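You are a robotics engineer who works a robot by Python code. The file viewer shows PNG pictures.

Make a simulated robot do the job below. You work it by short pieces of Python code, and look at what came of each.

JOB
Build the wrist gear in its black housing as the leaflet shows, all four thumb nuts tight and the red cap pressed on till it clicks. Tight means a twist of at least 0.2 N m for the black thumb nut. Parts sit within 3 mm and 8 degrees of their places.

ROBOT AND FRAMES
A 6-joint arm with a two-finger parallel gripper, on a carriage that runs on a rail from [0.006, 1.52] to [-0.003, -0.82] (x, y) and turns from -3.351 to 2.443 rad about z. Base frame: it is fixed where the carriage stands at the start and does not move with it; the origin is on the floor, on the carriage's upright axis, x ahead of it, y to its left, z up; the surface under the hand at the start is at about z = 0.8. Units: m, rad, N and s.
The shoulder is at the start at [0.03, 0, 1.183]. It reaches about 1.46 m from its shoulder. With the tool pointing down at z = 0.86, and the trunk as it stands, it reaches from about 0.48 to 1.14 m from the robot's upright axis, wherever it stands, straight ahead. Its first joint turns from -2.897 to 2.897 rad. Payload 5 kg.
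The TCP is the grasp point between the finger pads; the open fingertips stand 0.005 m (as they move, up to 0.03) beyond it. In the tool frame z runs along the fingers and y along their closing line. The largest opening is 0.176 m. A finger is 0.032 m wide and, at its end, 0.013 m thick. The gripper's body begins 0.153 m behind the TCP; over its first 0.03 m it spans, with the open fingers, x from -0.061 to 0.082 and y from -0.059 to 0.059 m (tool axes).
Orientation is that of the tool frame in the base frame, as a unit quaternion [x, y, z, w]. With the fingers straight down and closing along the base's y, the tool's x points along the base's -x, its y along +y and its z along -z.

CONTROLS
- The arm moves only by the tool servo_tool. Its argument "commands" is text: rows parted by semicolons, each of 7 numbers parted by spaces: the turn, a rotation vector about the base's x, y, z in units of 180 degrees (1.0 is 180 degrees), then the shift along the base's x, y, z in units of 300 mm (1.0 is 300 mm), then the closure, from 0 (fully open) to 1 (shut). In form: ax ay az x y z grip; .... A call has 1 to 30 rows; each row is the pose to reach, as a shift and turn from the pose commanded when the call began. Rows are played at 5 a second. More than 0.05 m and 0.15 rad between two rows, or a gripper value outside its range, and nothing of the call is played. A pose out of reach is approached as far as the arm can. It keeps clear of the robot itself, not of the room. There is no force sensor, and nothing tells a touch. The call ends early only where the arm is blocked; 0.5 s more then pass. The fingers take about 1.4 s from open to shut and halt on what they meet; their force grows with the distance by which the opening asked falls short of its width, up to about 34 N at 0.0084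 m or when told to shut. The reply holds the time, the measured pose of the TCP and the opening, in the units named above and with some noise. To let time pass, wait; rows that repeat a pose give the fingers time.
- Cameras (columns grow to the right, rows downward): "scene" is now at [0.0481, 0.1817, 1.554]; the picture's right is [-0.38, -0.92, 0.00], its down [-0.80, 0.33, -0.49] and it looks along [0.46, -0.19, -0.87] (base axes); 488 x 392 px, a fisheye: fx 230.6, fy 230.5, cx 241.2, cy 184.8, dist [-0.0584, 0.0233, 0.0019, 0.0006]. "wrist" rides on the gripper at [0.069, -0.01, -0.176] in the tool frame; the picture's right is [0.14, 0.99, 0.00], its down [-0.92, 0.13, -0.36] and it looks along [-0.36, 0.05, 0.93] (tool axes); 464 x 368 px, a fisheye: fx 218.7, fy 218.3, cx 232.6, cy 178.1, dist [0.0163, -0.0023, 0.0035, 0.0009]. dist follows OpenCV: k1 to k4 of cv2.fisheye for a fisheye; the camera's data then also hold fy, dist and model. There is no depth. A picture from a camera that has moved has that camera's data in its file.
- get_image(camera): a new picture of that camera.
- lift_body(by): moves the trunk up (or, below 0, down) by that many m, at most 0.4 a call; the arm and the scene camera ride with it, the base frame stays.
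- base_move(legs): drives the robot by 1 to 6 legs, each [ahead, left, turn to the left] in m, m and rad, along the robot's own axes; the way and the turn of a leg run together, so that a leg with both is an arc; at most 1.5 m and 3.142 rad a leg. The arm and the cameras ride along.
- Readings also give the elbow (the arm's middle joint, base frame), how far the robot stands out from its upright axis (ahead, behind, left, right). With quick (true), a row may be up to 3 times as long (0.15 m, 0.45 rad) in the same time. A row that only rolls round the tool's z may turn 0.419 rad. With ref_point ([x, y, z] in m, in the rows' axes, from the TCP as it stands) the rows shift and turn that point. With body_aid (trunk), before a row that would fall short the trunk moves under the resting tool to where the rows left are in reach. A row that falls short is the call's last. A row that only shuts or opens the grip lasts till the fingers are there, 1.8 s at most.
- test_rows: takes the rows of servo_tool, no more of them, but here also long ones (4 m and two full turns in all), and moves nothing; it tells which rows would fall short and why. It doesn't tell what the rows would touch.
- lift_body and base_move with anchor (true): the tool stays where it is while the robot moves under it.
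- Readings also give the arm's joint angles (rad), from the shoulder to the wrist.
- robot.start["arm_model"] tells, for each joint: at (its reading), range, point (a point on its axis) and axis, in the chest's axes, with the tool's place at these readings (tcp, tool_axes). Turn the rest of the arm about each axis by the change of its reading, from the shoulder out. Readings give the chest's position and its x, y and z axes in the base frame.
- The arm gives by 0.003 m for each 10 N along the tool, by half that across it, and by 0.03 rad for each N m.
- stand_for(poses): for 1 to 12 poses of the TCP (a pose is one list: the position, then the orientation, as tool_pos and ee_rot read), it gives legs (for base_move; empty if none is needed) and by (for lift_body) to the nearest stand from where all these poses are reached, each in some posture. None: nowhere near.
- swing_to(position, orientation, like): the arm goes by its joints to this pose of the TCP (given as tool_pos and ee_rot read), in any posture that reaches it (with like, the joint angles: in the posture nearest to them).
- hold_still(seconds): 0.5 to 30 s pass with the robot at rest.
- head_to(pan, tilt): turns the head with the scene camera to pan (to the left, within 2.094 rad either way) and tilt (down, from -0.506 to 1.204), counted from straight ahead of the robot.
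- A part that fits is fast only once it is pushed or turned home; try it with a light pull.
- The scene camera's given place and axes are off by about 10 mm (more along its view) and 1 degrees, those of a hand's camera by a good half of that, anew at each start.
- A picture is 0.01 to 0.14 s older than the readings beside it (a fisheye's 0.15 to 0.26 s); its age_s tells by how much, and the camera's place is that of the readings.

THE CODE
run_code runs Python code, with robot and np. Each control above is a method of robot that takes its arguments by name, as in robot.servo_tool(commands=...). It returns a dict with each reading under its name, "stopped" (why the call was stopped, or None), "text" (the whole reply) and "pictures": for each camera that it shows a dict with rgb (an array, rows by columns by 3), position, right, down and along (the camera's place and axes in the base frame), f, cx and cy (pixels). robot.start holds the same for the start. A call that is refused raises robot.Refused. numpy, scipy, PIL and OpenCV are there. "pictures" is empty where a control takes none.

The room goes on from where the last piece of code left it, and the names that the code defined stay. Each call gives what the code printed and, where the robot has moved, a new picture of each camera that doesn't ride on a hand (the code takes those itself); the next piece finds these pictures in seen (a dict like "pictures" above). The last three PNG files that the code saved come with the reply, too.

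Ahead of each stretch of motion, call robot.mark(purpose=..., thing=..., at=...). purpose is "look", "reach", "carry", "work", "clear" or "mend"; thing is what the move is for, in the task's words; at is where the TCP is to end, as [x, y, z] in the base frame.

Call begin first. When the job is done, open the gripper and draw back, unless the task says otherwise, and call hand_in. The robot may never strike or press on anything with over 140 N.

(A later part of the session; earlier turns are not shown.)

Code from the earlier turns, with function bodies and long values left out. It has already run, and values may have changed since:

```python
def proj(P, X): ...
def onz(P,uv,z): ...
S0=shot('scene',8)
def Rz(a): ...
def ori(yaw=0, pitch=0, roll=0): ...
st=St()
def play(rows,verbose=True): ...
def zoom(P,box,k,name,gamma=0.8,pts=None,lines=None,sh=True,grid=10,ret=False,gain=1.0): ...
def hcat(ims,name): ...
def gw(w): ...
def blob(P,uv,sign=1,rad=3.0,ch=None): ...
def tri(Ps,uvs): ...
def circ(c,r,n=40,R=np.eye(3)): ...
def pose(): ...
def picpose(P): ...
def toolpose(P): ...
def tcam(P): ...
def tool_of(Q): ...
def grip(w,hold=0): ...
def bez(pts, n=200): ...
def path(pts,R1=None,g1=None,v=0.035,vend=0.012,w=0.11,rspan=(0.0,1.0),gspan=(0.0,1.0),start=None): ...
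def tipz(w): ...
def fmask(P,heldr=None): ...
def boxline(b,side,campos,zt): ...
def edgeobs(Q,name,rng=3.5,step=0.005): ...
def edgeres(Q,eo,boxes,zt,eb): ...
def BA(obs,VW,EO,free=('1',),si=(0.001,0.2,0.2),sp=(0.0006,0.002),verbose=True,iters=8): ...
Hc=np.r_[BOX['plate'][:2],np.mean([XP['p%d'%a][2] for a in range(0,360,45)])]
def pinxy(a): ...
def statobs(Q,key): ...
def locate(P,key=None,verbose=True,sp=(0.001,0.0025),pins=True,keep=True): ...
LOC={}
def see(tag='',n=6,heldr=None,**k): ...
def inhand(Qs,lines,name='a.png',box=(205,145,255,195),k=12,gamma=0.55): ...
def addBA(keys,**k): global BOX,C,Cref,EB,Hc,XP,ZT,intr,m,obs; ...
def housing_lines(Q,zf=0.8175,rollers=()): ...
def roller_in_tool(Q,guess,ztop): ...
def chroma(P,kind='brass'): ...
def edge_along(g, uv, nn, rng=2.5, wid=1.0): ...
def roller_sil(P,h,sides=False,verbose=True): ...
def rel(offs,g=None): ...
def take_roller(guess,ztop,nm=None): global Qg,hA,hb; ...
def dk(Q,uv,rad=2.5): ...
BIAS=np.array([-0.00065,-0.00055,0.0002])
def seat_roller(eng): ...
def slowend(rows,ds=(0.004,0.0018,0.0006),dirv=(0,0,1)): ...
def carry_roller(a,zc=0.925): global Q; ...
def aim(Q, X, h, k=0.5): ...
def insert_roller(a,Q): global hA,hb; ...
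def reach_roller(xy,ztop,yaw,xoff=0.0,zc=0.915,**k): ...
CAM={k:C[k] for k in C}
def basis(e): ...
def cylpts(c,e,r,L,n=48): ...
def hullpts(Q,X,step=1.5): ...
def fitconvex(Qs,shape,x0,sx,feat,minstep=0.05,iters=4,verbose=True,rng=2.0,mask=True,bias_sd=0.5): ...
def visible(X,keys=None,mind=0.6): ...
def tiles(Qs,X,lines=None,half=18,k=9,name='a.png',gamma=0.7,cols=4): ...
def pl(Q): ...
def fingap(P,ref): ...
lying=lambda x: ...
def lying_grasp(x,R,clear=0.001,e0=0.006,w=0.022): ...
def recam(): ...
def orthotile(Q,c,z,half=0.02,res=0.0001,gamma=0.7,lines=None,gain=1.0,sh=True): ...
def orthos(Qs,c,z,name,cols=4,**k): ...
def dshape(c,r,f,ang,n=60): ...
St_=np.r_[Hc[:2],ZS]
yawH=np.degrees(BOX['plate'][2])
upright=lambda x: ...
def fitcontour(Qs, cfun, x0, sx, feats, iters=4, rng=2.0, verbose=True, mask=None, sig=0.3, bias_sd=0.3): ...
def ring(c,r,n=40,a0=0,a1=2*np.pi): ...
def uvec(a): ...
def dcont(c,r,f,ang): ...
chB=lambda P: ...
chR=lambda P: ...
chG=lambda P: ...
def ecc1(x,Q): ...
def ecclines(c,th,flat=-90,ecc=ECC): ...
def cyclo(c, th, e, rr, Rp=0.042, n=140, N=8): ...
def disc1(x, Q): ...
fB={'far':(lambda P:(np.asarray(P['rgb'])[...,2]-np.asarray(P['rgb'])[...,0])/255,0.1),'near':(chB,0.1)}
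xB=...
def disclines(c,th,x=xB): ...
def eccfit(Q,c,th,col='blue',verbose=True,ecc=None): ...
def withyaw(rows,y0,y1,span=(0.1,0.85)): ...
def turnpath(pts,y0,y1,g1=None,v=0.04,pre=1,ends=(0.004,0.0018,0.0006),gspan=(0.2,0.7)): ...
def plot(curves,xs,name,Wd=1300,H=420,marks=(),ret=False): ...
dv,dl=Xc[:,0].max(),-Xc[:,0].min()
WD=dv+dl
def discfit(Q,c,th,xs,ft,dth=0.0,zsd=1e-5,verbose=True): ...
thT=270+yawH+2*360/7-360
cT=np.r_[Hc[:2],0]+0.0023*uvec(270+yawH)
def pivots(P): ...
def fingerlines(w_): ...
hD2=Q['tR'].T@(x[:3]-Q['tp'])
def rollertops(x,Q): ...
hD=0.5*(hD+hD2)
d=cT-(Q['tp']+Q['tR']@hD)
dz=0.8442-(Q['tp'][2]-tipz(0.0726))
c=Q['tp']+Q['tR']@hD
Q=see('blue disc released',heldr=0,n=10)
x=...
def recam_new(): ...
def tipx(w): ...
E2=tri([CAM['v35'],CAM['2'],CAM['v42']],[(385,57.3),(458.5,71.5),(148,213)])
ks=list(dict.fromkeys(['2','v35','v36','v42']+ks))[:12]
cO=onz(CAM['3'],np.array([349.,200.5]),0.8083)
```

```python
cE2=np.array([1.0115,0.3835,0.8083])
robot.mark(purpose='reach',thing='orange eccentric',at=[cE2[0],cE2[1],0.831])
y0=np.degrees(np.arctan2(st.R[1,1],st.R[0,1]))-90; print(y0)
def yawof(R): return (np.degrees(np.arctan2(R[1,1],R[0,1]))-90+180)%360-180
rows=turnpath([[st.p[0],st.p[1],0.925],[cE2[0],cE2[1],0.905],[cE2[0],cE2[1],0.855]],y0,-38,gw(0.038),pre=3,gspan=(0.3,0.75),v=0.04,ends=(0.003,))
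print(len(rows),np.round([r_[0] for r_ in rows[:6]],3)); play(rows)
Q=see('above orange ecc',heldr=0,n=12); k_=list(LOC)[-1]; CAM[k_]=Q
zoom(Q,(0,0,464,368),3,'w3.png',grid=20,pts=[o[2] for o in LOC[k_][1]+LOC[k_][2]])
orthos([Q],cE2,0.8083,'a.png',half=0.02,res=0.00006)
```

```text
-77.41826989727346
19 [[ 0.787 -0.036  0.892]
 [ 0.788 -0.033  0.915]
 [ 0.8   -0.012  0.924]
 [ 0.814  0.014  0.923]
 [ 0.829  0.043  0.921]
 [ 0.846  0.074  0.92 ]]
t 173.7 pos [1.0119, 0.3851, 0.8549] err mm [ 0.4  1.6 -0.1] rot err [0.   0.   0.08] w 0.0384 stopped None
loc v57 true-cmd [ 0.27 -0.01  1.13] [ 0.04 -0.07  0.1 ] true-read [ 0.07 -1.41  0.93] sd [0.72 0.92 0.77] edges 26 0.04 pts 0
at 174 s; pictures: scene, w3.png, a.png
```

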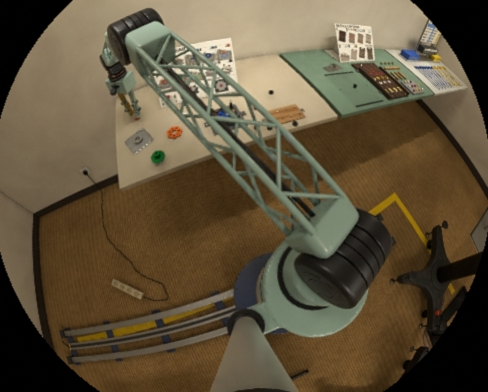

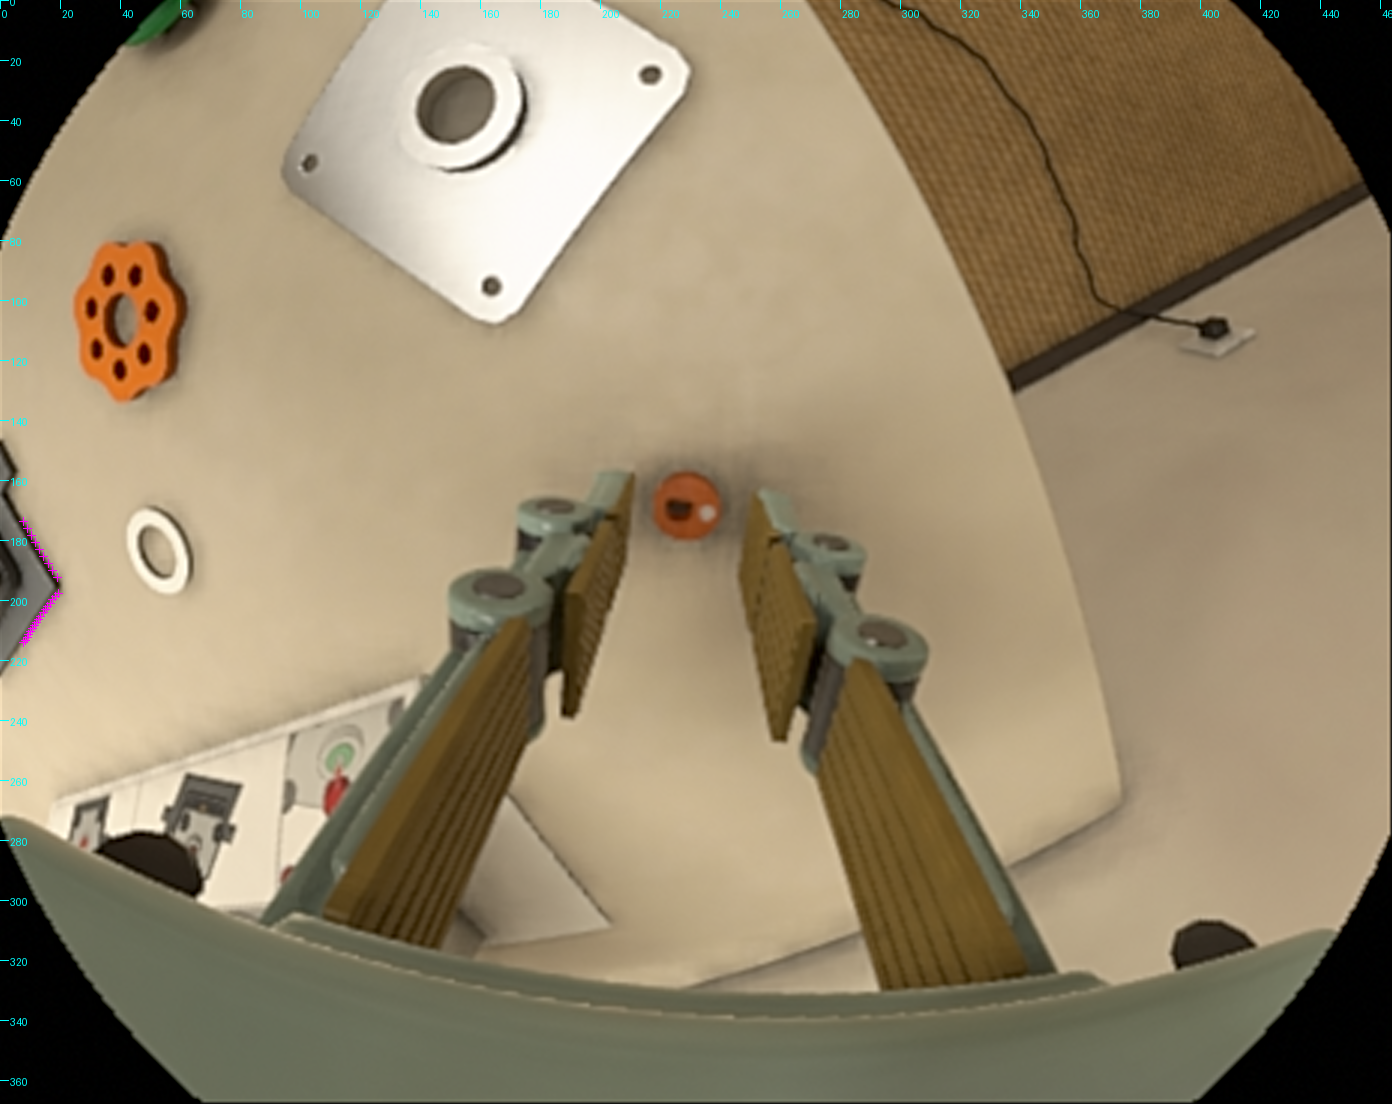

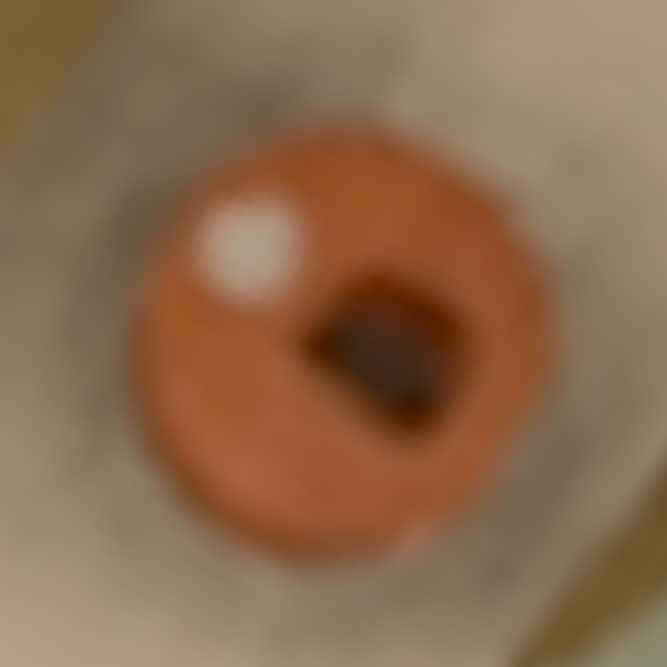

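```python
def eccfit2(Q,c,th,verbose=True):
    z=c[2]
    def cf(x,Q):
        cc=np.r_[x[:2],z]; Xo,No=ring(cc,x[3],48); s=(No*(Q['position']-Xo)).sum(1)/np.linalg.norm(Q['position']-Xo,axis=1)
        free=np.abs(No@Q['tR'][:,1])<(0.8 if Q['meas'][2]<0.028 else 2)
        Xb=Xo-[0,0,0.008]; Xd,Nd=ring(cc+x[4]*uvec(x[2]),0.0027,16)
        Xh,Nh=dcont(cc-x[5]*uvec(x[2]),x[6],x[6]-0.002,x[2]+90)
        return [('rim',Xo,No,(s<0)&free),('rim',Xb,No,(s>0.1)&free),('dot',Xd,Nd,None),('hole',Xh,Nh,None)]
    ft={'rim':(lambda P:chroma(P,'orange'),0.05),'dot':(chB,0.1),'hole':(lambda P:-chR(P),0.08)}
    return fitcontour([Q],cf,[c[0],c[1],th,0.012,0.0076,0.0025,0.0052],[.002,.002,10,.0003,.0003,.001,.0003],ft,verbose=verbose)
x=eccfit2(Q,cE2,52); cE2[:2]=x[:2]; th2=x[2]; yawg=th2-90
e_=Q['tp']-st.p; pg=np.r_[cE2[:2],0.8012+tipx(0.036)]-e_*np.array([0.7,0.7,0.6])
p0=st.p.copy(); play([(pg+[0,0,z],ori(yawg),st.g) for z in (0.015,0.007,0.002,0)])
Qg=see('around orange ecc',heldr=0,n=12); CAM[list(LOC)[-1]]=Qg
x=eccfit2(Qg,cE2,th2); hE=Qg['tR'].T@(np.r_[x[:2],cE2[2]]-Qg['tp']); print(hE*1e3,'angle in hand',x[2]-90-yawof(Qg['tR']))
zoom(Qg,(195,140,265,210),14,'a.png',0.7,lines=[proj(Qg,l) for l in ecclines(np.r_[x[:2],cE2[2]],x[2],90,x[5])])
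```

```text
fit [1.01164, 0.3827, 49.24964, 0.01204, 0.00751, 0.0028, 0.00505] sd [7e-05, 8e-05, 0.82874, 0.00023, 0.00014, 0.00013, 0.00023] bias {'dot': 0.02, 'hole': -0.12, 'rim': -0.01} n [[27, 17, 16, 30]] med 0.1
t 175.3 pos [1.0108, 0.3814, 0.8303] err mm [-0.6 -1.3 -0.2] rot err [ 0.11 -0.04  0.04] w 0.0384 stopped None
loc v58 true-cmd [-0.51 -1.3   1.1 ] [ 0.   -0.    0.04] true-read [0.14 0.01 0.8 ] sd [0.72 0.93 0.76] edges 16 0.1 pts 0 
fit [1.01206, 0.38294, 49.63413, 0.01207, 0.00783, 0.00239, 0.00503] sd [7e-05, 8e-05, 0.77485, 0.00022, 0.00013, 0.00015, 0.00022] bias {'dot': -0.07, 'hole': -0.09, 'rim': 0.03} n [[27, 17, 16, 30]] med 0.12
[ 0.15856751  1.89241707 23.29644271] angle in hand 0.3483517712755173
at 176 s; pictures: scene, a.png
```

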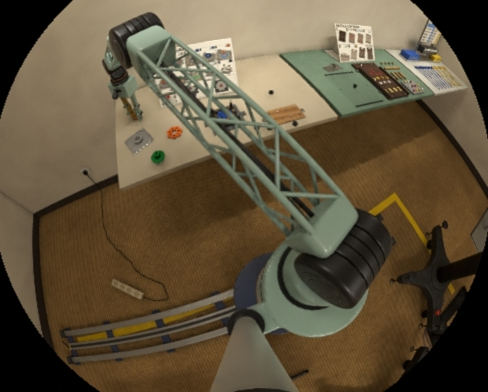

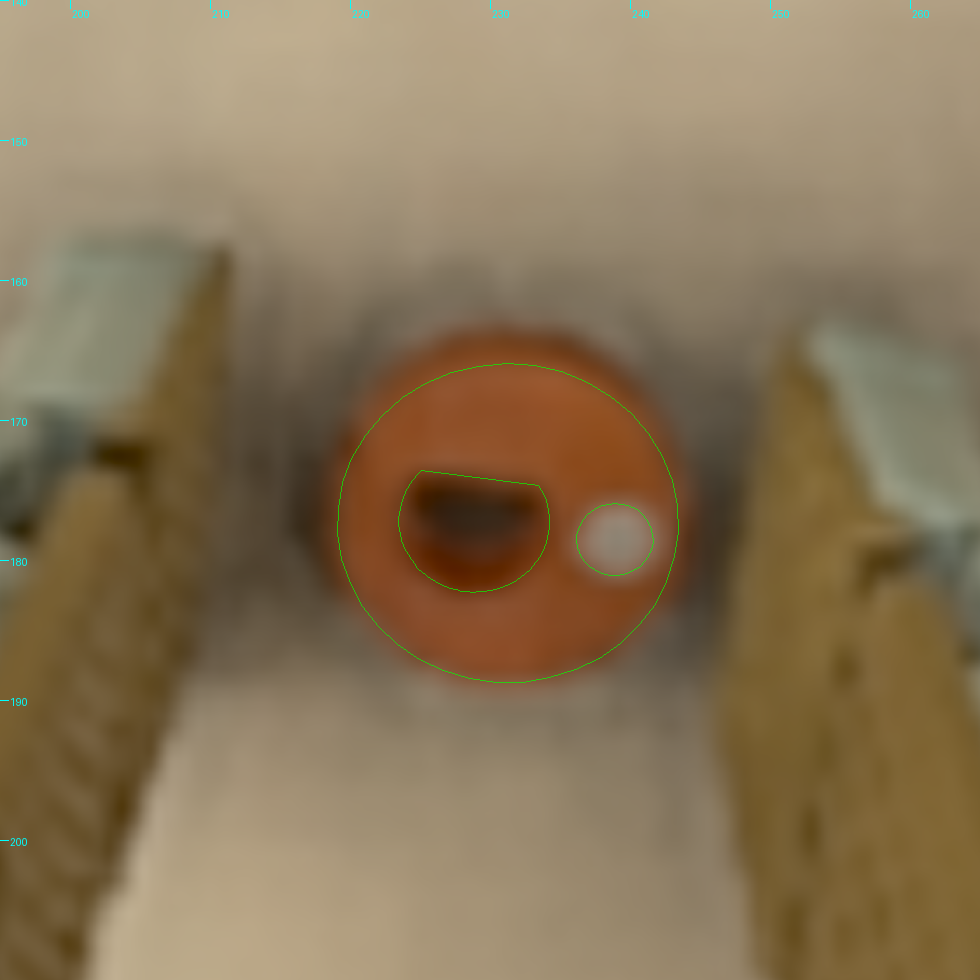

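```python
rel([st.R@np.array([0,0.0016,0.0007])],gw(0.030)); grip(0.016,1)
Qc=see('orange ecc gripped',heldr=0.014,n=8); x=eccfit2(Qc,cE2,th2); hE=Qc['tR'].T@(np.r_[x[:2],cE2[2]]-Qc['tp']); ah=x[2]-90-yawof(Qc['tR']); print(hE*1e3,'angle in hand',ah)
hE[1]=0; yawi=yawH-0.5*(ah+0.3); Ri=ori(yawi); hH=hE+np.array([0,-0.0024,0.008])
tg=np.r_[Hc[:2],0.8800]-Ri@hH-BIAS
robot.mark(purpose='carry',thing='orange eccentric',at=list(tg-[0,0,0.0515]))
play(turnpath([[st.p[0],st.p[1],0.905],[tg[0]+0.03,tg[1]+0.055,0.93],[tg[0],tg[1],0.928],tg],yawg,yawi,pre=3,v=0.035))
Q=see('orange ecc over shaft',heldr=0.014,n=12)
c=Q['tp']+Q['tR']@hE; x=eccfit2(Q,c,90); c=np.r_[x[:2],c[2]]; print('in tool',Q['tR'].T@(c-Q['tp'])*1e3,'hole to shaft',(Hc[:2]-(c-0.0024*uvec(x[2]))[:2])*1e3,'bottom z',c[2]-0.008)
zoom(Q,(195,140,265,210),14,'a.png',0.7,lines=[proj(Q,l) for l in ecclines(c,x[2],90,0.0024)+[dshape(St_,0.005,0.003,180+yawH)]])
```

```text
t 176.5 pos [1.0114, 0.3834, 0.8293] err mm [-1.1 -0.5 -0.5] rot err [ 0.11 -0.04  0.04] w 0.0293 stopped None
t 177.7 pos [1.0115, 0.3834, 0.8292] err mm [-1.  -0.5 -0.6] rot err [ 0.11 -0.04  0.04] w 0.0248 stopped None
loc v59 true-cmd [-0.65 -1.23  0.45] [-0.01 -0.01  0.04] true-read [ 0.35 -0.61  1.04] sd [0.72 0.93 0.76] edges 14 0.05 pts 0 
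fit [1.01193, 0.38247, 49.88633, 0.01195, 0.00781, 0.00256, 0.00499] sd [0.0001, 0.00011, 0.84261, 0.00022, 0.00015, 0.00021, 0.00022] bias {'dot': -0.08, 'hole': -0.14, 'rim': -0.04} n [[15, 15, 16, 25]] med 0.13
[-0.20200959 -0.11766417 21.94314739] angle in hand 0.5989722209392809
t 183.3 pos [0.7876, -0.0315, 0.9096] err mm [-0.8 -0.5 -0.1] rot err [ 0.    0.   -0.17] w 0.0248 stopped None
loc v60 true-cmd [-1.29 -0.64 -0.18] [ 0.01 -0.03 -0.23] true-read [-0.58 -0.14  0.16] sd [0.18 0.16 0.22] edges 132 0.1 pts 5 0.17
fit [0.78678, -0.03164, 86.07157, 0.01217, 0.00767, 0.00202, 0.00485] sd [8e-05, 0.00016, 0.98385, 0.00022, 0.00017, 0.00021, 0.00022] bias {'dot': -0.01, 'hole': -0.38, 'rim': 0.21} n [[14, 14, 16, 20]] med 0.15
in tool [ 3.52936934e-01 -5.75733948e-03  2.19428256e+01] hole to shaft [1.3149427 0.0737806] bottom z 0.8796197041876316
at 184 s; pictures: scene, a.png
```

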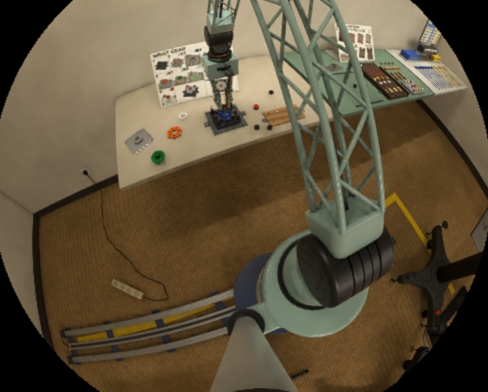

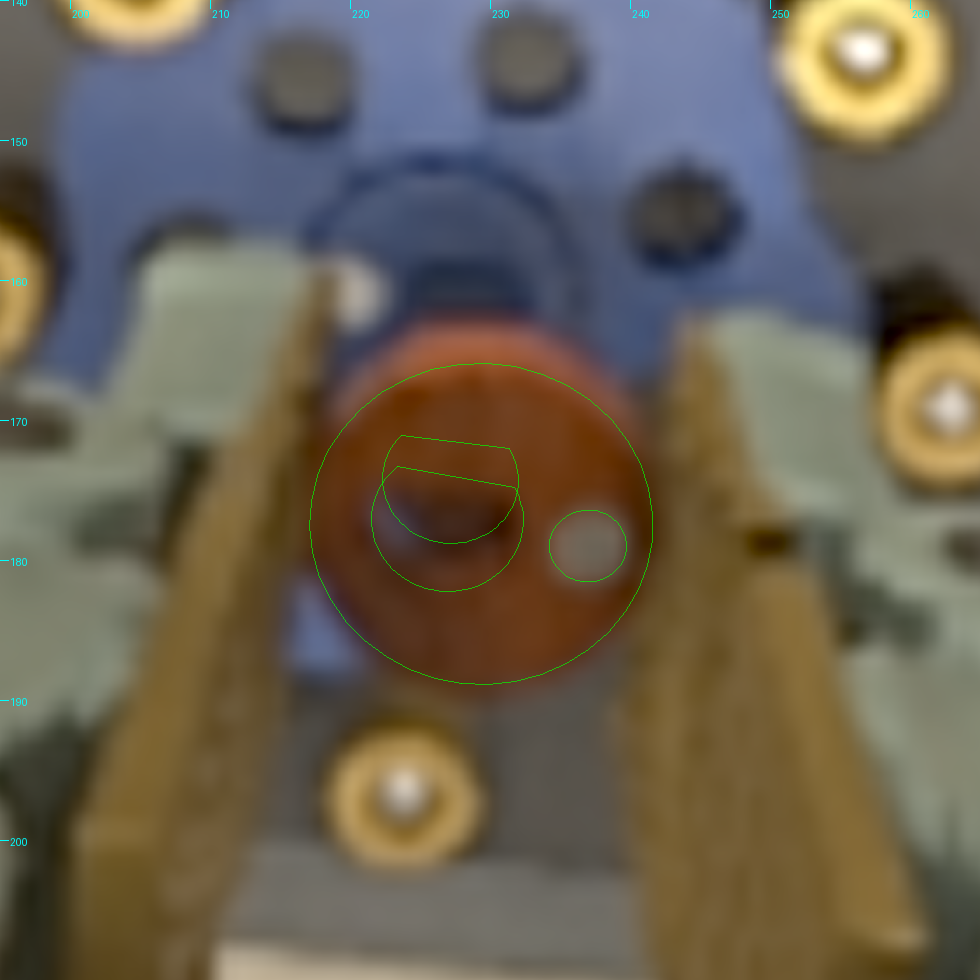

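```python
print(blob(Qc,(237,179),1,4.5,2),blob(Q,(237,179),1,4.5,2),blob(Qg,(239,178.5),1,4.5,2))
cc=Q['tp']+Q['tR']@hE; L=[proj(Q,l) for l in ecclines(cc,90+yawof(Q['tR'])+0.45,90,0.0024)]
hcat([zoom(q,(208,155,252,197),16,'',0.6,ret=True,lines=L,gain=g_) for q,g_ in ((Qc,1),(Q,1.6))],'a.png')
print('hole to shaft',(St_-(Q['tp']+Q['tR']@hH))*1e3,'angle',yawof(Q['tR'])+0.45-yawH)
```

```text
[237.13826951 178.98950292] [237.01220538 179.05155482] [239.23450624 178.4729215 ]
hole to shaft [ 0.63177867  0.08082788 -4.1191005 ] angle -0.23047276201939942
at 184 s; pictures: a.png
```

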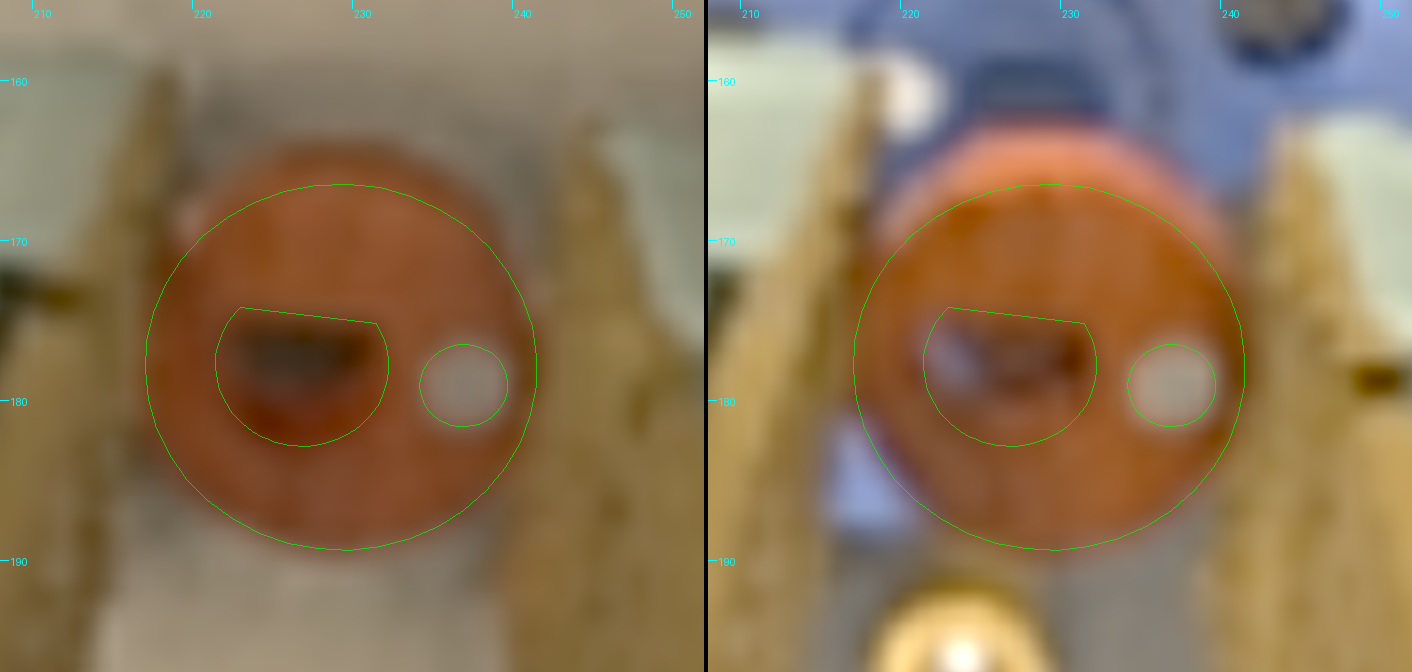

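```python
Q1=Q; d=aim(Q,St_,hH,0.7); print(d*1e3); R1=Rz(0.15)@st.R
play([(st.p+[d[0],d[1],d[2]+z],R1,st.g) for z in (0.003,0.002,0.001,-0.0005,-0.002,-0.0035)])
Q=see('orange ecc on shaft',heldr=0.014,n=8); print('to shaft top',np.round((St_-(Q['tp']+Q['tR']@hH))*1e3,2),blob(Q,(237,179),1,4.5,2))
hcat([zoom(q,(205,150,255,200),12,'',0.6,ret=True,gain=1.4) for q in (Q1,Q)],'a.png')
```

```text
[ 0.43992858  0.05460334 -4.23322552]
t 185.2 pos [0.7885, -0.031, 0.9012] err mm [-0.3 -0.1 -0.8] rot err [0.   0.11 0.14] w 0.0248 stopped None
loc v61 true-cmd [-0.51 -0.69  0.28] [0.1  0.07 0.1 ] true-read [-0.26 -0.63  1.09] sd [0.19 0.17 0.22] edges 131 0.13 pts 4 0.21
to shaft top [-0.56  0.03  3.16] [237.06251913 179.05762294]
at 186 s; pictures: scene, a.png
```

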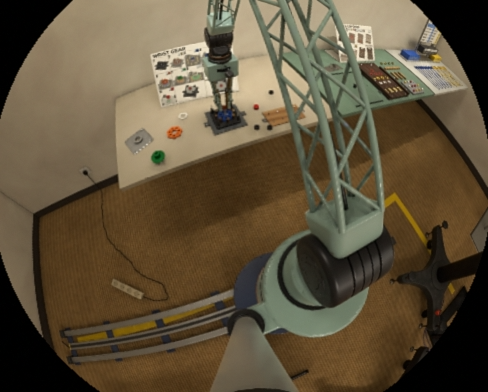

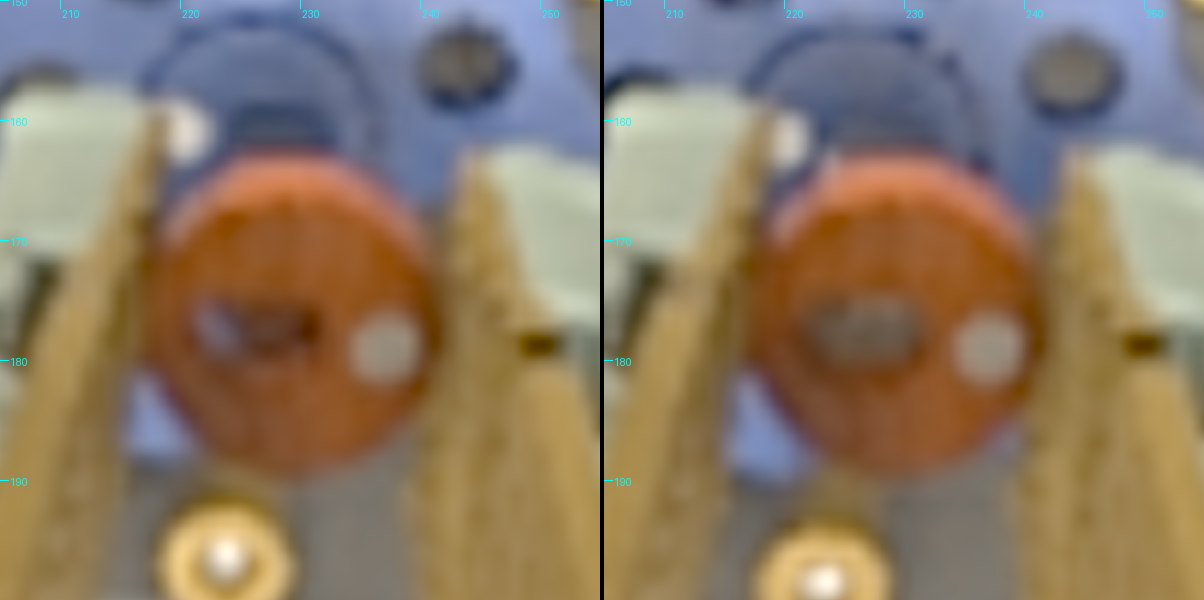

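```python
r=rel([[-0.0003,0,-z] for z in (.003,.007,.012,.018)])
if r['tool_pos'][2]-st.p[2]<0.002:
    r=rel([[0,0,-z] for z in (.006,.013,.019,.023,.025)])
    Q=see('orange ecc down',heldr=0.014,n=8); print('bottom z',(Q['tp']+Q['tR']@hH)[2])
    robot.mark(purpose='clear',thing='orange eccentric',at=[st.p[0],st.p[1],0.92]); grip(0.031)
    Q2=see('orange ecc released',heldr=0.0,n=8)
    hcat([zoom(q,(180,130,280,230),7,'',0.6,ret=True) for q in (Q,Q2)],'a.png')
recam_new()
fO={'far':(lambda P:(np.asarray(P['rgb'])[...,0]-np.asarray(P['rgb'])[...,2])/255,0.1),'near':(chR,0.1)}
Qs=[CAM[k] for k in ('1','3','4','v14','v17','v29','v49','v51')]
orthos(Qs,cO,0.8083,'b.png',half=0.048,res=0.00026,cols=4,lines=disclines(cO,0))
```

```text
t 186.8 pos [0.7873, -0.0297, 0.8852] err mm [-1.2  1.2  1.2] rot err [0.   0.23 0.14] w 0.0248 stopped None
t 188.1 pos [0.7877, -0.031, 0.8608] err mm [-0.8 -0.1  1.8] rot err [-0.11  0.12  0.14] w 0.0248 stopped None
loc v62 true-cmd [-0.38 -0.46  0.28] [-0.14 -0.05  0.11] true-read [ 0.47 -0.51 -1.71] sd [0.11 0.14 0.18] edges 112 0.09 pts 3 0.17
bottom z 0.8293511669831413
t 189.4 pos [0.7877, -0.0309, 0.861] err mm [-0.8  0.   2. ] rot err [-0.11  0.    0.14] w 0.0309 stopped None
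loc v63 true-cmd [-0.4  -0.43  0.33] [-0.15 -0.03  0.11] true-read [ 0.55 -0.48 -1.66] sd [0.11 0.14 0.17] edges 111 0.09 pts 3 0.12
at 190 s; pictures: scene, a.png, b.png
```

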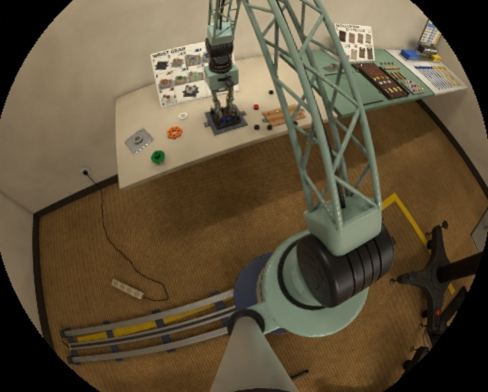

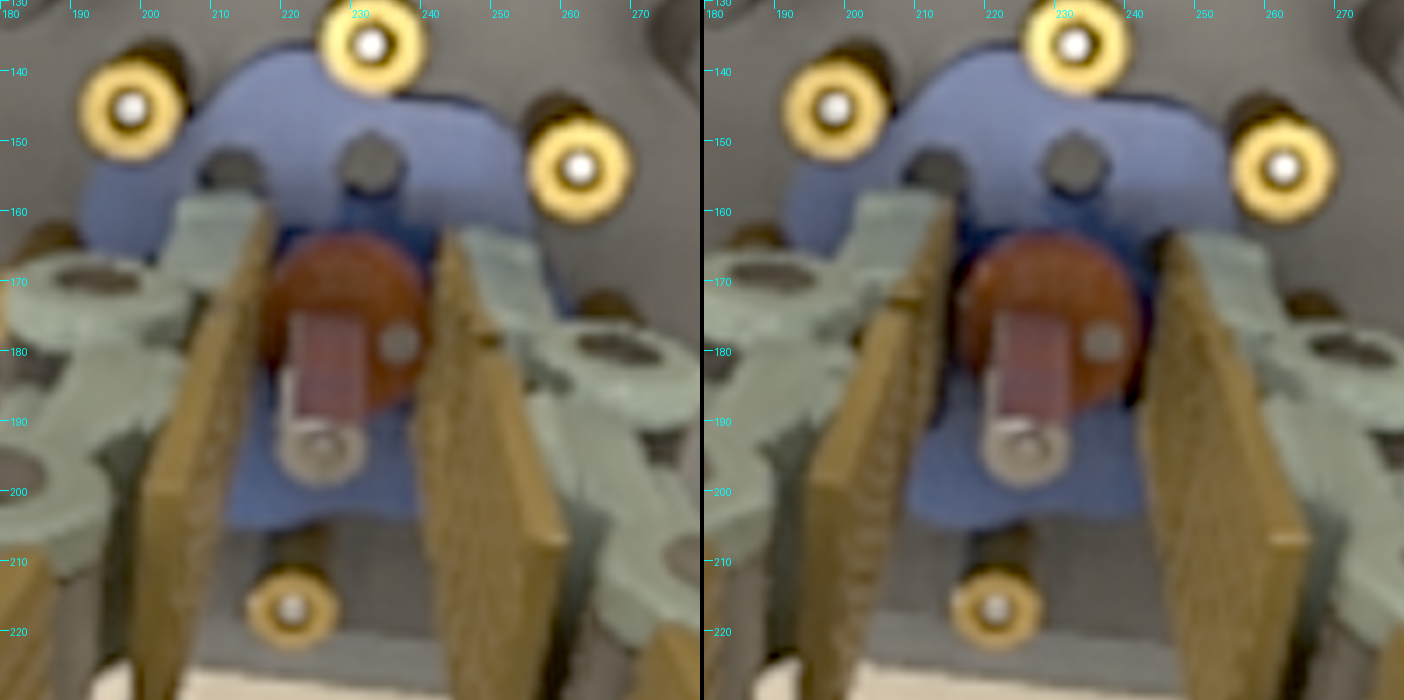

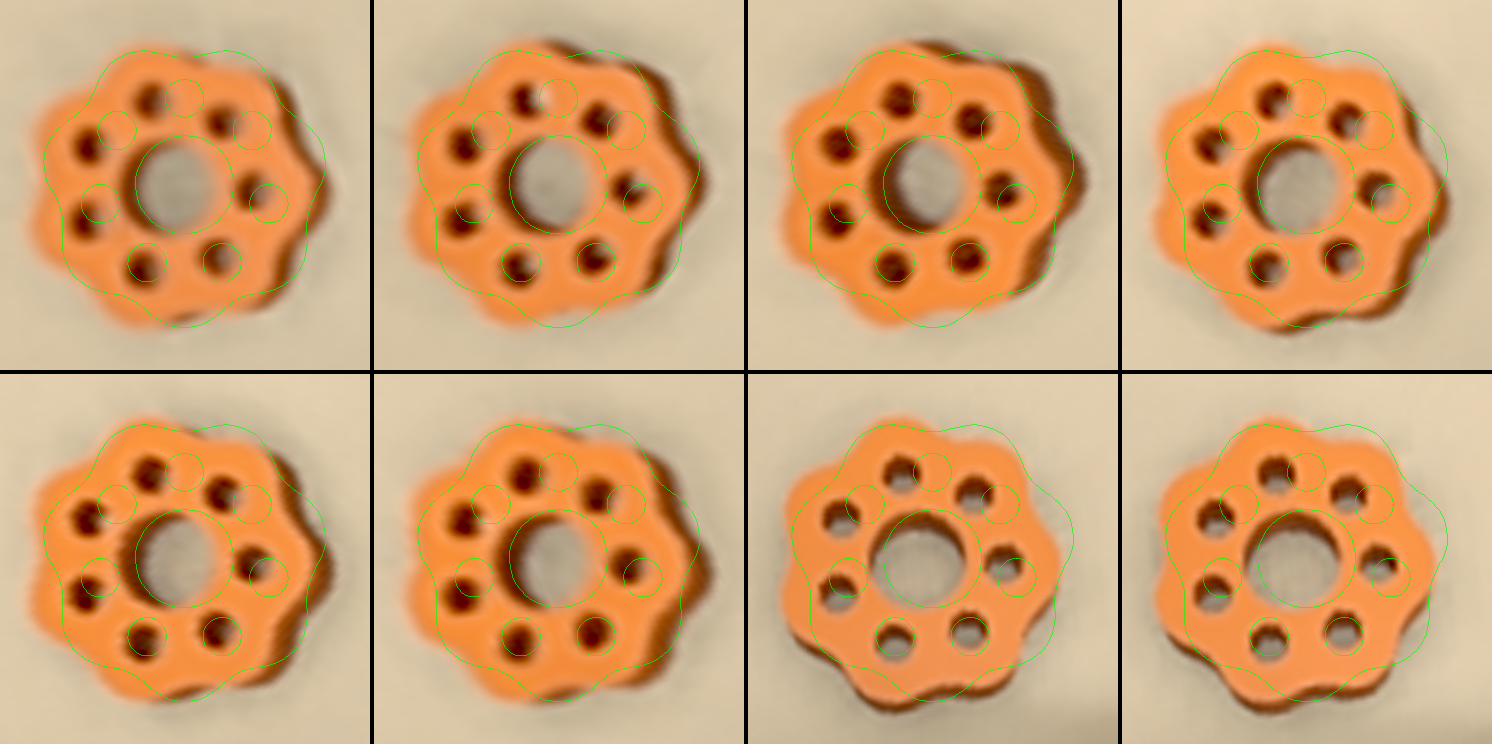

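```python
xO=fitcontour(Qs,disc1,[0.8062,0.2105,0.8083,88,0.0022,0.00695,0.0128,0.0225,0.005,180/7],[.002,.002,.001,5,.001,.001,.001,.001,.001,3],fO,rng=2.5,iters=5)
cO=xO[:3].copy(); thO=xO[3]; yawg=thO-90
pg=cO+uvec(thO)*(dv-dl)/2; pg[2]=cO[2]-0.0056+tipz(WD); pg-=BIAS
robot.mark(purpose='reach',thing='orange disc',at=list(pg))
play(turnpath([[st.p[0],st.p[1],0.925],[pg[0],pg[1],0.915],pg],yawof(st.R),yawg,gw(0.084),pre=3,gspan=(0.3,0.7),v=0.035,ends=(0.005,0.002,0.0005)))
Qg=see('around orange disc',heldr=0,n=8); CAM[list(LOC)[-1]]=Qg
x=discfit(Qg,cO,thO,xO,fO,180/7,zsd=0.002); hD=Qg['tR'].T@(x[:3]-Qg['tp']); print('in tool',hD*1e3,'angle in tool',x[3]-90-yawof(Qg['tR']))
def disclines(c,th,x=xB,dth=0): return [np.vstack([cyclo(c,th,x[4],x[5])[0]]*2)[:141],circ(c,x[6])]+[circ(c+x[7]*uvec(th+dth+i*360/7),x[8]) for i in range(7)]
zoom(Qg,(160,120,300,240),8,'a.png',0.7,lines=[proj(Qg,l) for l in disclines(x[:3],x[3],xO,180/7)])
```

```text
fit [0.80651, 0.21051, 0.80818, 87.46651, 0.00218, 0.00706, 0.01287, 0.02252, 0.00501, 25.67909] sd [2e-05, 2e-05, 7e-05, 0.08763, 2e-05, 5e-05, 5e-05, 3e-05, 5e-05, 0.10961] bias {'far': 0.33, 'near': 0.06} n [[75, 47, 73, 61], [74, 50, 72, 63], [74, 52, 72, 64], [79, 48, 72, 63], [72, 49, 72, 66], [72, 50, 73, 66], [81, 37, 72, 60], [81, 40, 72, 61]] med 0.13
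t 193.4 pos [0.8073, 0.2092, 0.8278] err mm [ 0.2 -0.6 -1. ] rot err [ 0.   0.  -0.1] w 0.0848 stopped None
loc v64 true-cmd [-0.22 -0.15  0.56] [ 0.07 -0.05 -0.02] true-read [-0.42  0.49  1.28] sd [0.37 0.24 0.49] edges 71 0.08 pts 0 
fit [0.80601, 0.21052, 0.80862, 87.47524] sd [9e-05, 3e-05, 0.00025, 0.10786] bias {'far': 0.31, 'near': 0.05} n [[87, 6, 68, 51]] med 0.09
in tool [ 0.93116206  0.76777866 20.76177262] angle in tool 0.031946570562737975
at 194 s; pictures: scene, a.png
```

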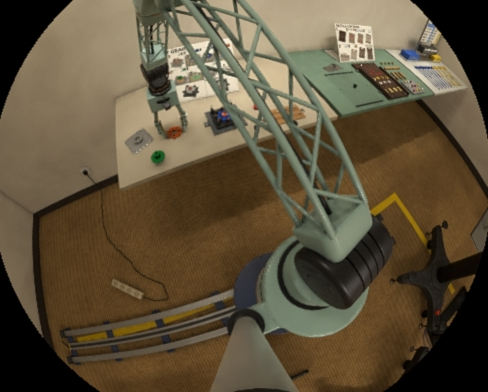

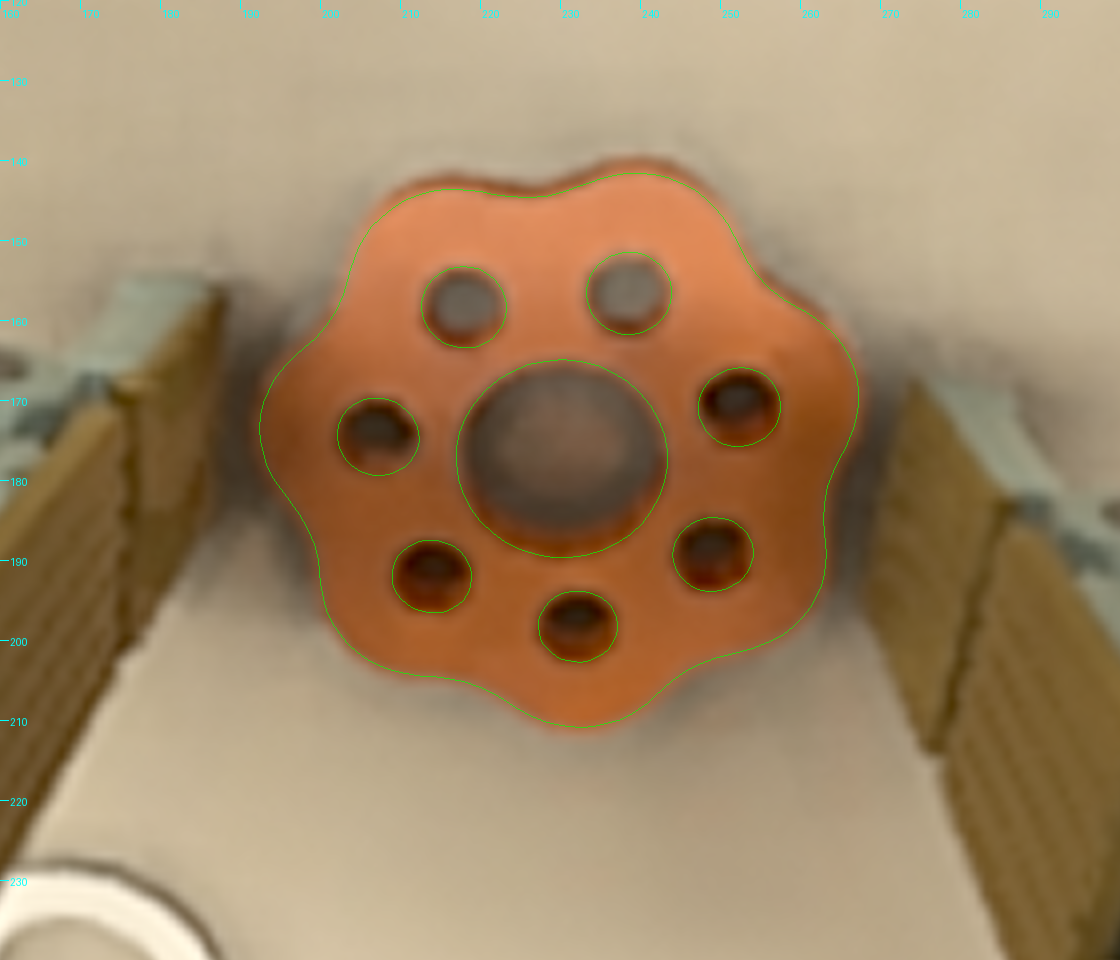

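```python
grip(0.066,1); Qc=see('orange disc gripped',heldr=0.04,n=6)
x=discfit(Qc,cO,thO,xO,fO,180/7,zsd=0.002); hD=Qc['tR'].T@(x[:3]-Qc['tp']); ah=x[3]-90-yawof(Qc['tR']); print('in tool',hD*1e3,ah)
thT=90+yawH; yawi=thT-90-ah; Ri=ori(yawi); cT=np.r_[Hc[:2],0]+0.0023*uvec(thT); cT[2]=0.8445+0.008+0.003
tg=cT-Ri@hD-np.array([-0.0005,-0.0006,0.0003])
robot.mark(purpose='carry',thing='orange disc',at=list(tg-[0,0,0.003]))
rows=[(st.p+[0,0,z],st.R,st.g) for z in (0.002,0.006)]; p0=st.p.copy(); st.p=rows[-1][0]
rows+=turnpath([[st.p[0],st.p[1],0.922],[tg[0],tg[1],0.922],tg],yawg,yawi,pre=3,v=0.028); st.p=p0
play(rows)
Q=see('orange disc over rollers',heldr=0.04,n=8)
c=Q['tp']+Q['tR']@hD; x=discfit(Q,c,thT,xO,fO,180/7,zsd=0.002); hD2=Q['tR'].T@(x[:3]-Q['tp']); print('in tool',hD2*1e3,'to target',(cT-x[:3])*1e3,'angle',x[3]-thT)
zoom(Q,(150,110,310,250),8,'a.png',0.6,lines=[proj(Q,l) for l in disclines(x[:3],x[3],xO,180/7)+[circ(pinxy(a)+[0,0,0.002],0.006) for a in range(0,360,45)]])
```

```text
t 195.2 pos [0.8073, 0.2092, 0.8282] err mm [ 0.2 -0.6 -0.6] rot err [-0.   -0.11 -0.1 ] w 0.0728 stopped None
loc v65 true-cmd [-0.25 -0.09  0.7 ] [ 0.06 -0.04 -0.01] true-read [-0.44  0.55  1.32] sd [0.36 0.22 0.46] edges 77 0.07 pts 0 
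fit [0.8062, 0.21088, 0.80843, 87.48563] sd [0.00011, 4e-05, 0.00026, 0.11577] bias {'far': 0.22, 'near': 0.11} n [[57, 7, 68, 46]] med 0.08
in tool [ 0.71858562  1.07371125 21.09254944] 0.03202733292611981
t 200.1 pos [0.7882, -0.0329, 0.8776] err mm [-1.  -0.8  1.3] rot err [ 0.    0.11 -0.25] w 0.0728 stopped None
loc v66 true-cmd [-0.48 -0.36  0.91] [-0.    0.03 -0.16] true-read [ 0.48  0.41 -0.59] sd [0.11 0.14 0.17] edges 121 0.11 pts 7 0.02
fit [0.78767, -0.03146, 0.8571, 89.58441] sd [0.00012, 4e-05, 0.00029, 0.11794] bias {'far': 0.34, 'near': 0.29} n [[53, 6, 69, 48]] med 0.15
in tool [ 1.00658053  1.0237769  20.1038081 ] to target [ 0.2745659  -0.19820266 -1.60217701] angle -0.12018005601569826
at 201 s; pictures: scene, a.png
```

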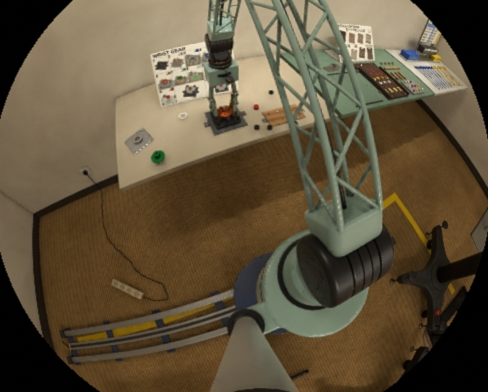

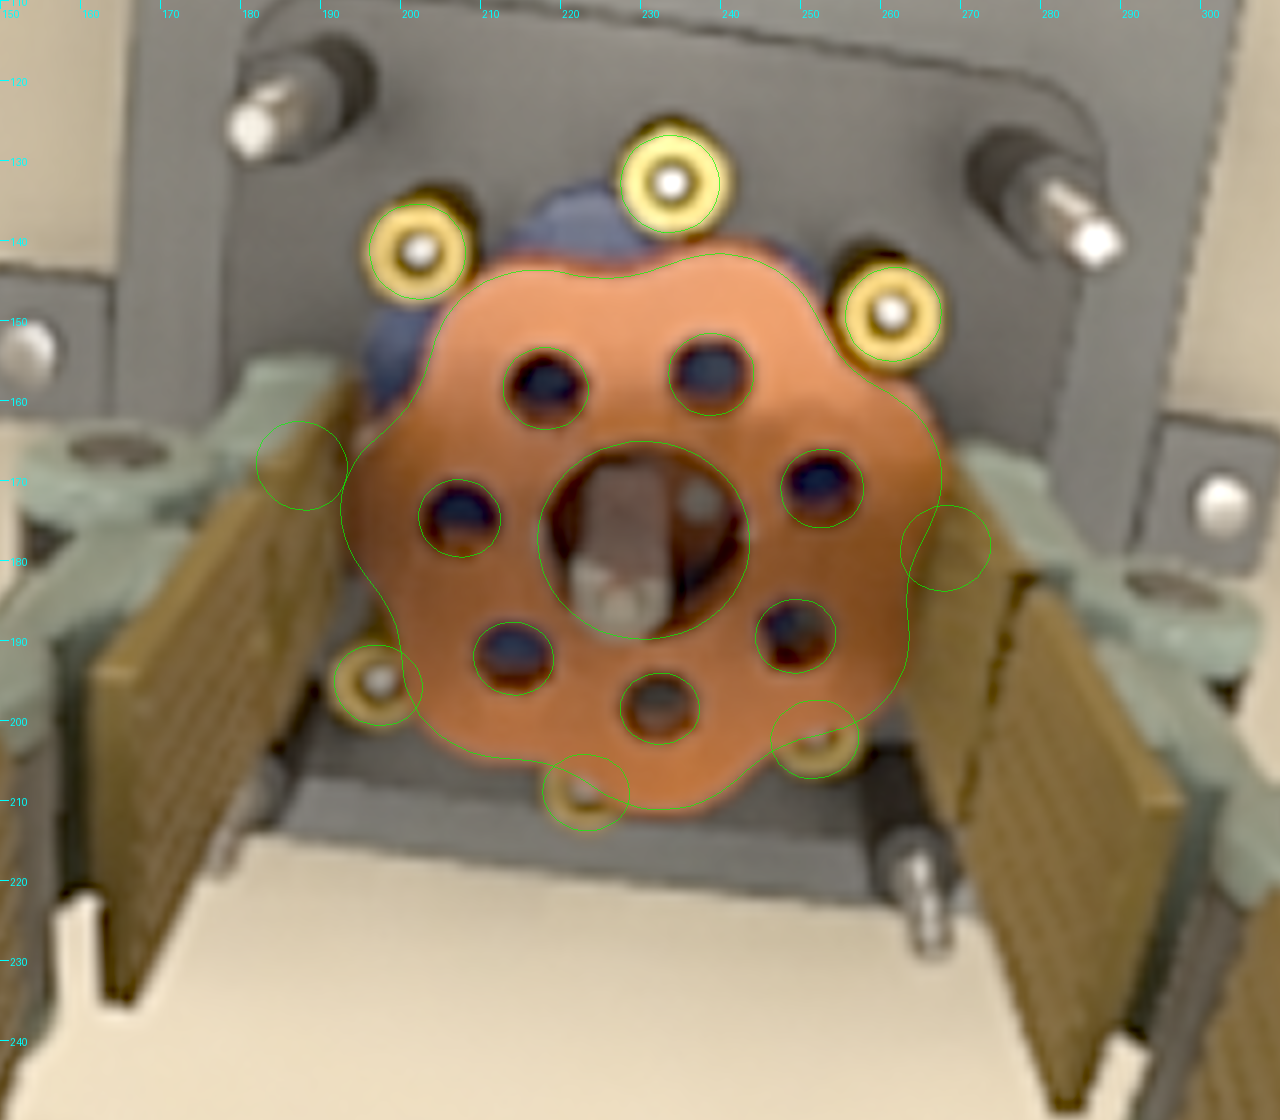

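```python
hD=0.6*hD+0.4*hD2; d=cT-(Q['tp']+Q['tR']@hD); dz=0.8729-(st.p[2]+0.0004); print(d*1e3,dz)
rel([[d[0]*0.7,d[1]*0.7,dz*f] for f in (0.4,0.8,1)])
Q=see('orange disc in ring',heldr=0.04,n=6); d=cT-(Q['tp']+Q['tR']@hD); print(d*1e3,Q['tp'][2])
if np.hypot(*d[:2])<0.0005:
    robot.mark(purpose='clear',thing='orange disc',at=[st.p[0],st.p[1],0.92])
    grip(0.080,1)
    Q=see('orange disc released',heldr=0,n=10); CAM[list(LOC)[-1]]=Q
    for z0 in (0.837,0.845):
        x=discfit(Q,np.r_[cT[:2],z0],thT,xO,fO,180/7,zsd=0.004); print('to target',(cT-x[:3])[:2]*1e3,'z',x[2],'angle',x[3]-thT)
    zoom(Q,(160,110,300,230),9,'a.png',0.6,lines=[proj(Q,l) for l in disclines(np.r_[cT[:2],0.837],thT,xO,180/7)])
```

```text
[ 0.10186773 -0.22664396 -1.00882867] -0.0037925494359297707
t 201.5 pos [0.7882, -0.0321, 0.8731] err mm [-1.   0.2  0.6] rot err [ 0.11  0.11 -0.25] w 0.0728 stopped None
loc v67 true-cmd [-0.95 -0.72  0.74] [-0.01  0.05 -0.15] true-read [ 0.07 -0.91  0.04] sd [0.11 0.13 0.16] edges 129 0.12 pts 7 0.07
[0.50896266 0.29816602 2.96075492] 0.8732358482318511
at 202 s; pictures: scene
```

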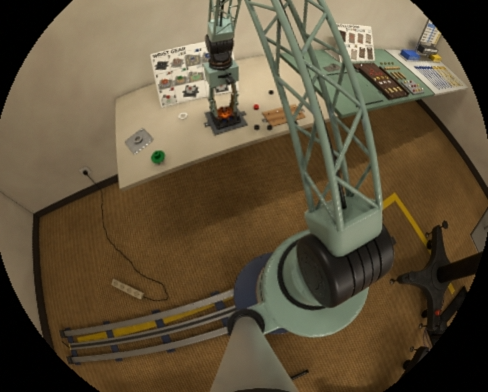

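```python
rel([[0.0004,0.0002,0.0001],[0.0004,0.0002,0.0001]])
Q=see('orange disc in ring',heldr=0.04,n=6); d=cT-(Q['tp']+Q['tR']@hD); print(d*1e3,Q['tp'][2])
if np.hypot(*d[:2])<0.00055:
    robot.mark(purpose='clear',thing='orange disc',at=[st.p[0],st.p[1],0.92])
    grip(0.080,1)
    Q=see('orange disc released',heldr=0,n=10); CAM[list(LOC)[-1]]=Q
    for z0 in (0.837,0.845):
        x=discfit(Q,np.r_[cT[:2],z0],thT,xO,fO,180/7,zsd=0.004); print('to target',(cT-x[:3])[:2]*1e3,'z',x[2],'angle',x[3]-thT)
    zoom(Q,(160,110,300,230),9,'a.png',0.6,lines=[proj(Q,l) for l in disclines(np.r_[cT[:2],0.837],thT,xO,180/7)])
```

```text
t 202.4 pos [0.7886, -0.0319, 0.8731] err mm [-1.   0.2  0.5] rot err [ 0.    0.11 -0.25] w 0.0728 stopped None
loc v68 true-cmd [-0.94 -0.03  0.57] [-0.    0.02 -0.16] true-read [ 0.08 -0.22  0.07] sd [0.11 0.14 0.16] edges 127 0.12 pts 7 0.04
[ 0.09279246 -0.59570579  3.02956068] 0.8731671547908946
at 203 s; pictures: scene
```

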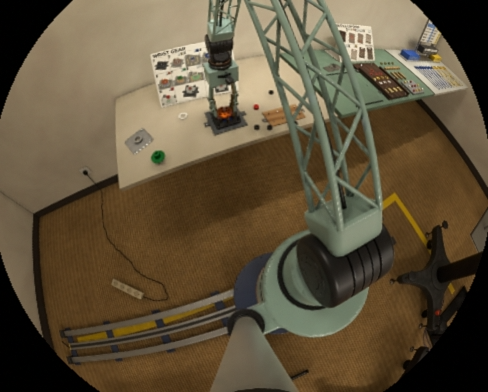

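```python
rel([[0.0,-0.0003,0.0],[0.0,-0.0003,0.0]])
Q=see('orange disc in ring',heldr=0.04,n=6); d=cT-(Q['tp']+Q['tR']@hD); print(d*1e3,Q['tp'][2])
if np.hypot(*d[:2])<0.00065:
    robot.mark(purpose='clear',thing='orange disc',at=[st.p[0],st.p[1],0.92])
    grip(0.080,1)
    Q=see('orange disc released',heldr=0,n=10); CAM[list(LOC)[-1]]=Q
    for z0 in (0.837,0.845):
        x=discfit(Q,np.r_[cT[:2],z0],thT,xO,fO,180/7,zsd=0.004); print('to target',(cT-x[:3])[:2]*1e3,'z',x[2],'angle',x[3]-thT)
    zoom(Q,(160,110,300,230),9,'a.png',0.6,lines=[proj(Q,l) for l in disclines(np.r_[cT[:2],0.837],thT,xO,180/7)])
```

```text
t 203.5 pos [0.7889, -0.0337, 0.8737] err mm [-0.7 -1.3  1.1] rot err [ 0.11  0.11 -0.25] w 0.0728 stopped None
loc v69 true-cmd [-0.43 -1.02  0.6 ] [-0.01  0.03 -0.17] true-read [ 0.3   0.19 -0.5 ] sd [0.11 0.13 0.16] edges 125 0.11 pts 7 0.11
[-0.42114839  0.69808263  2.99192168] 0.8732049011330587
at 204 s; pictures: scene
```

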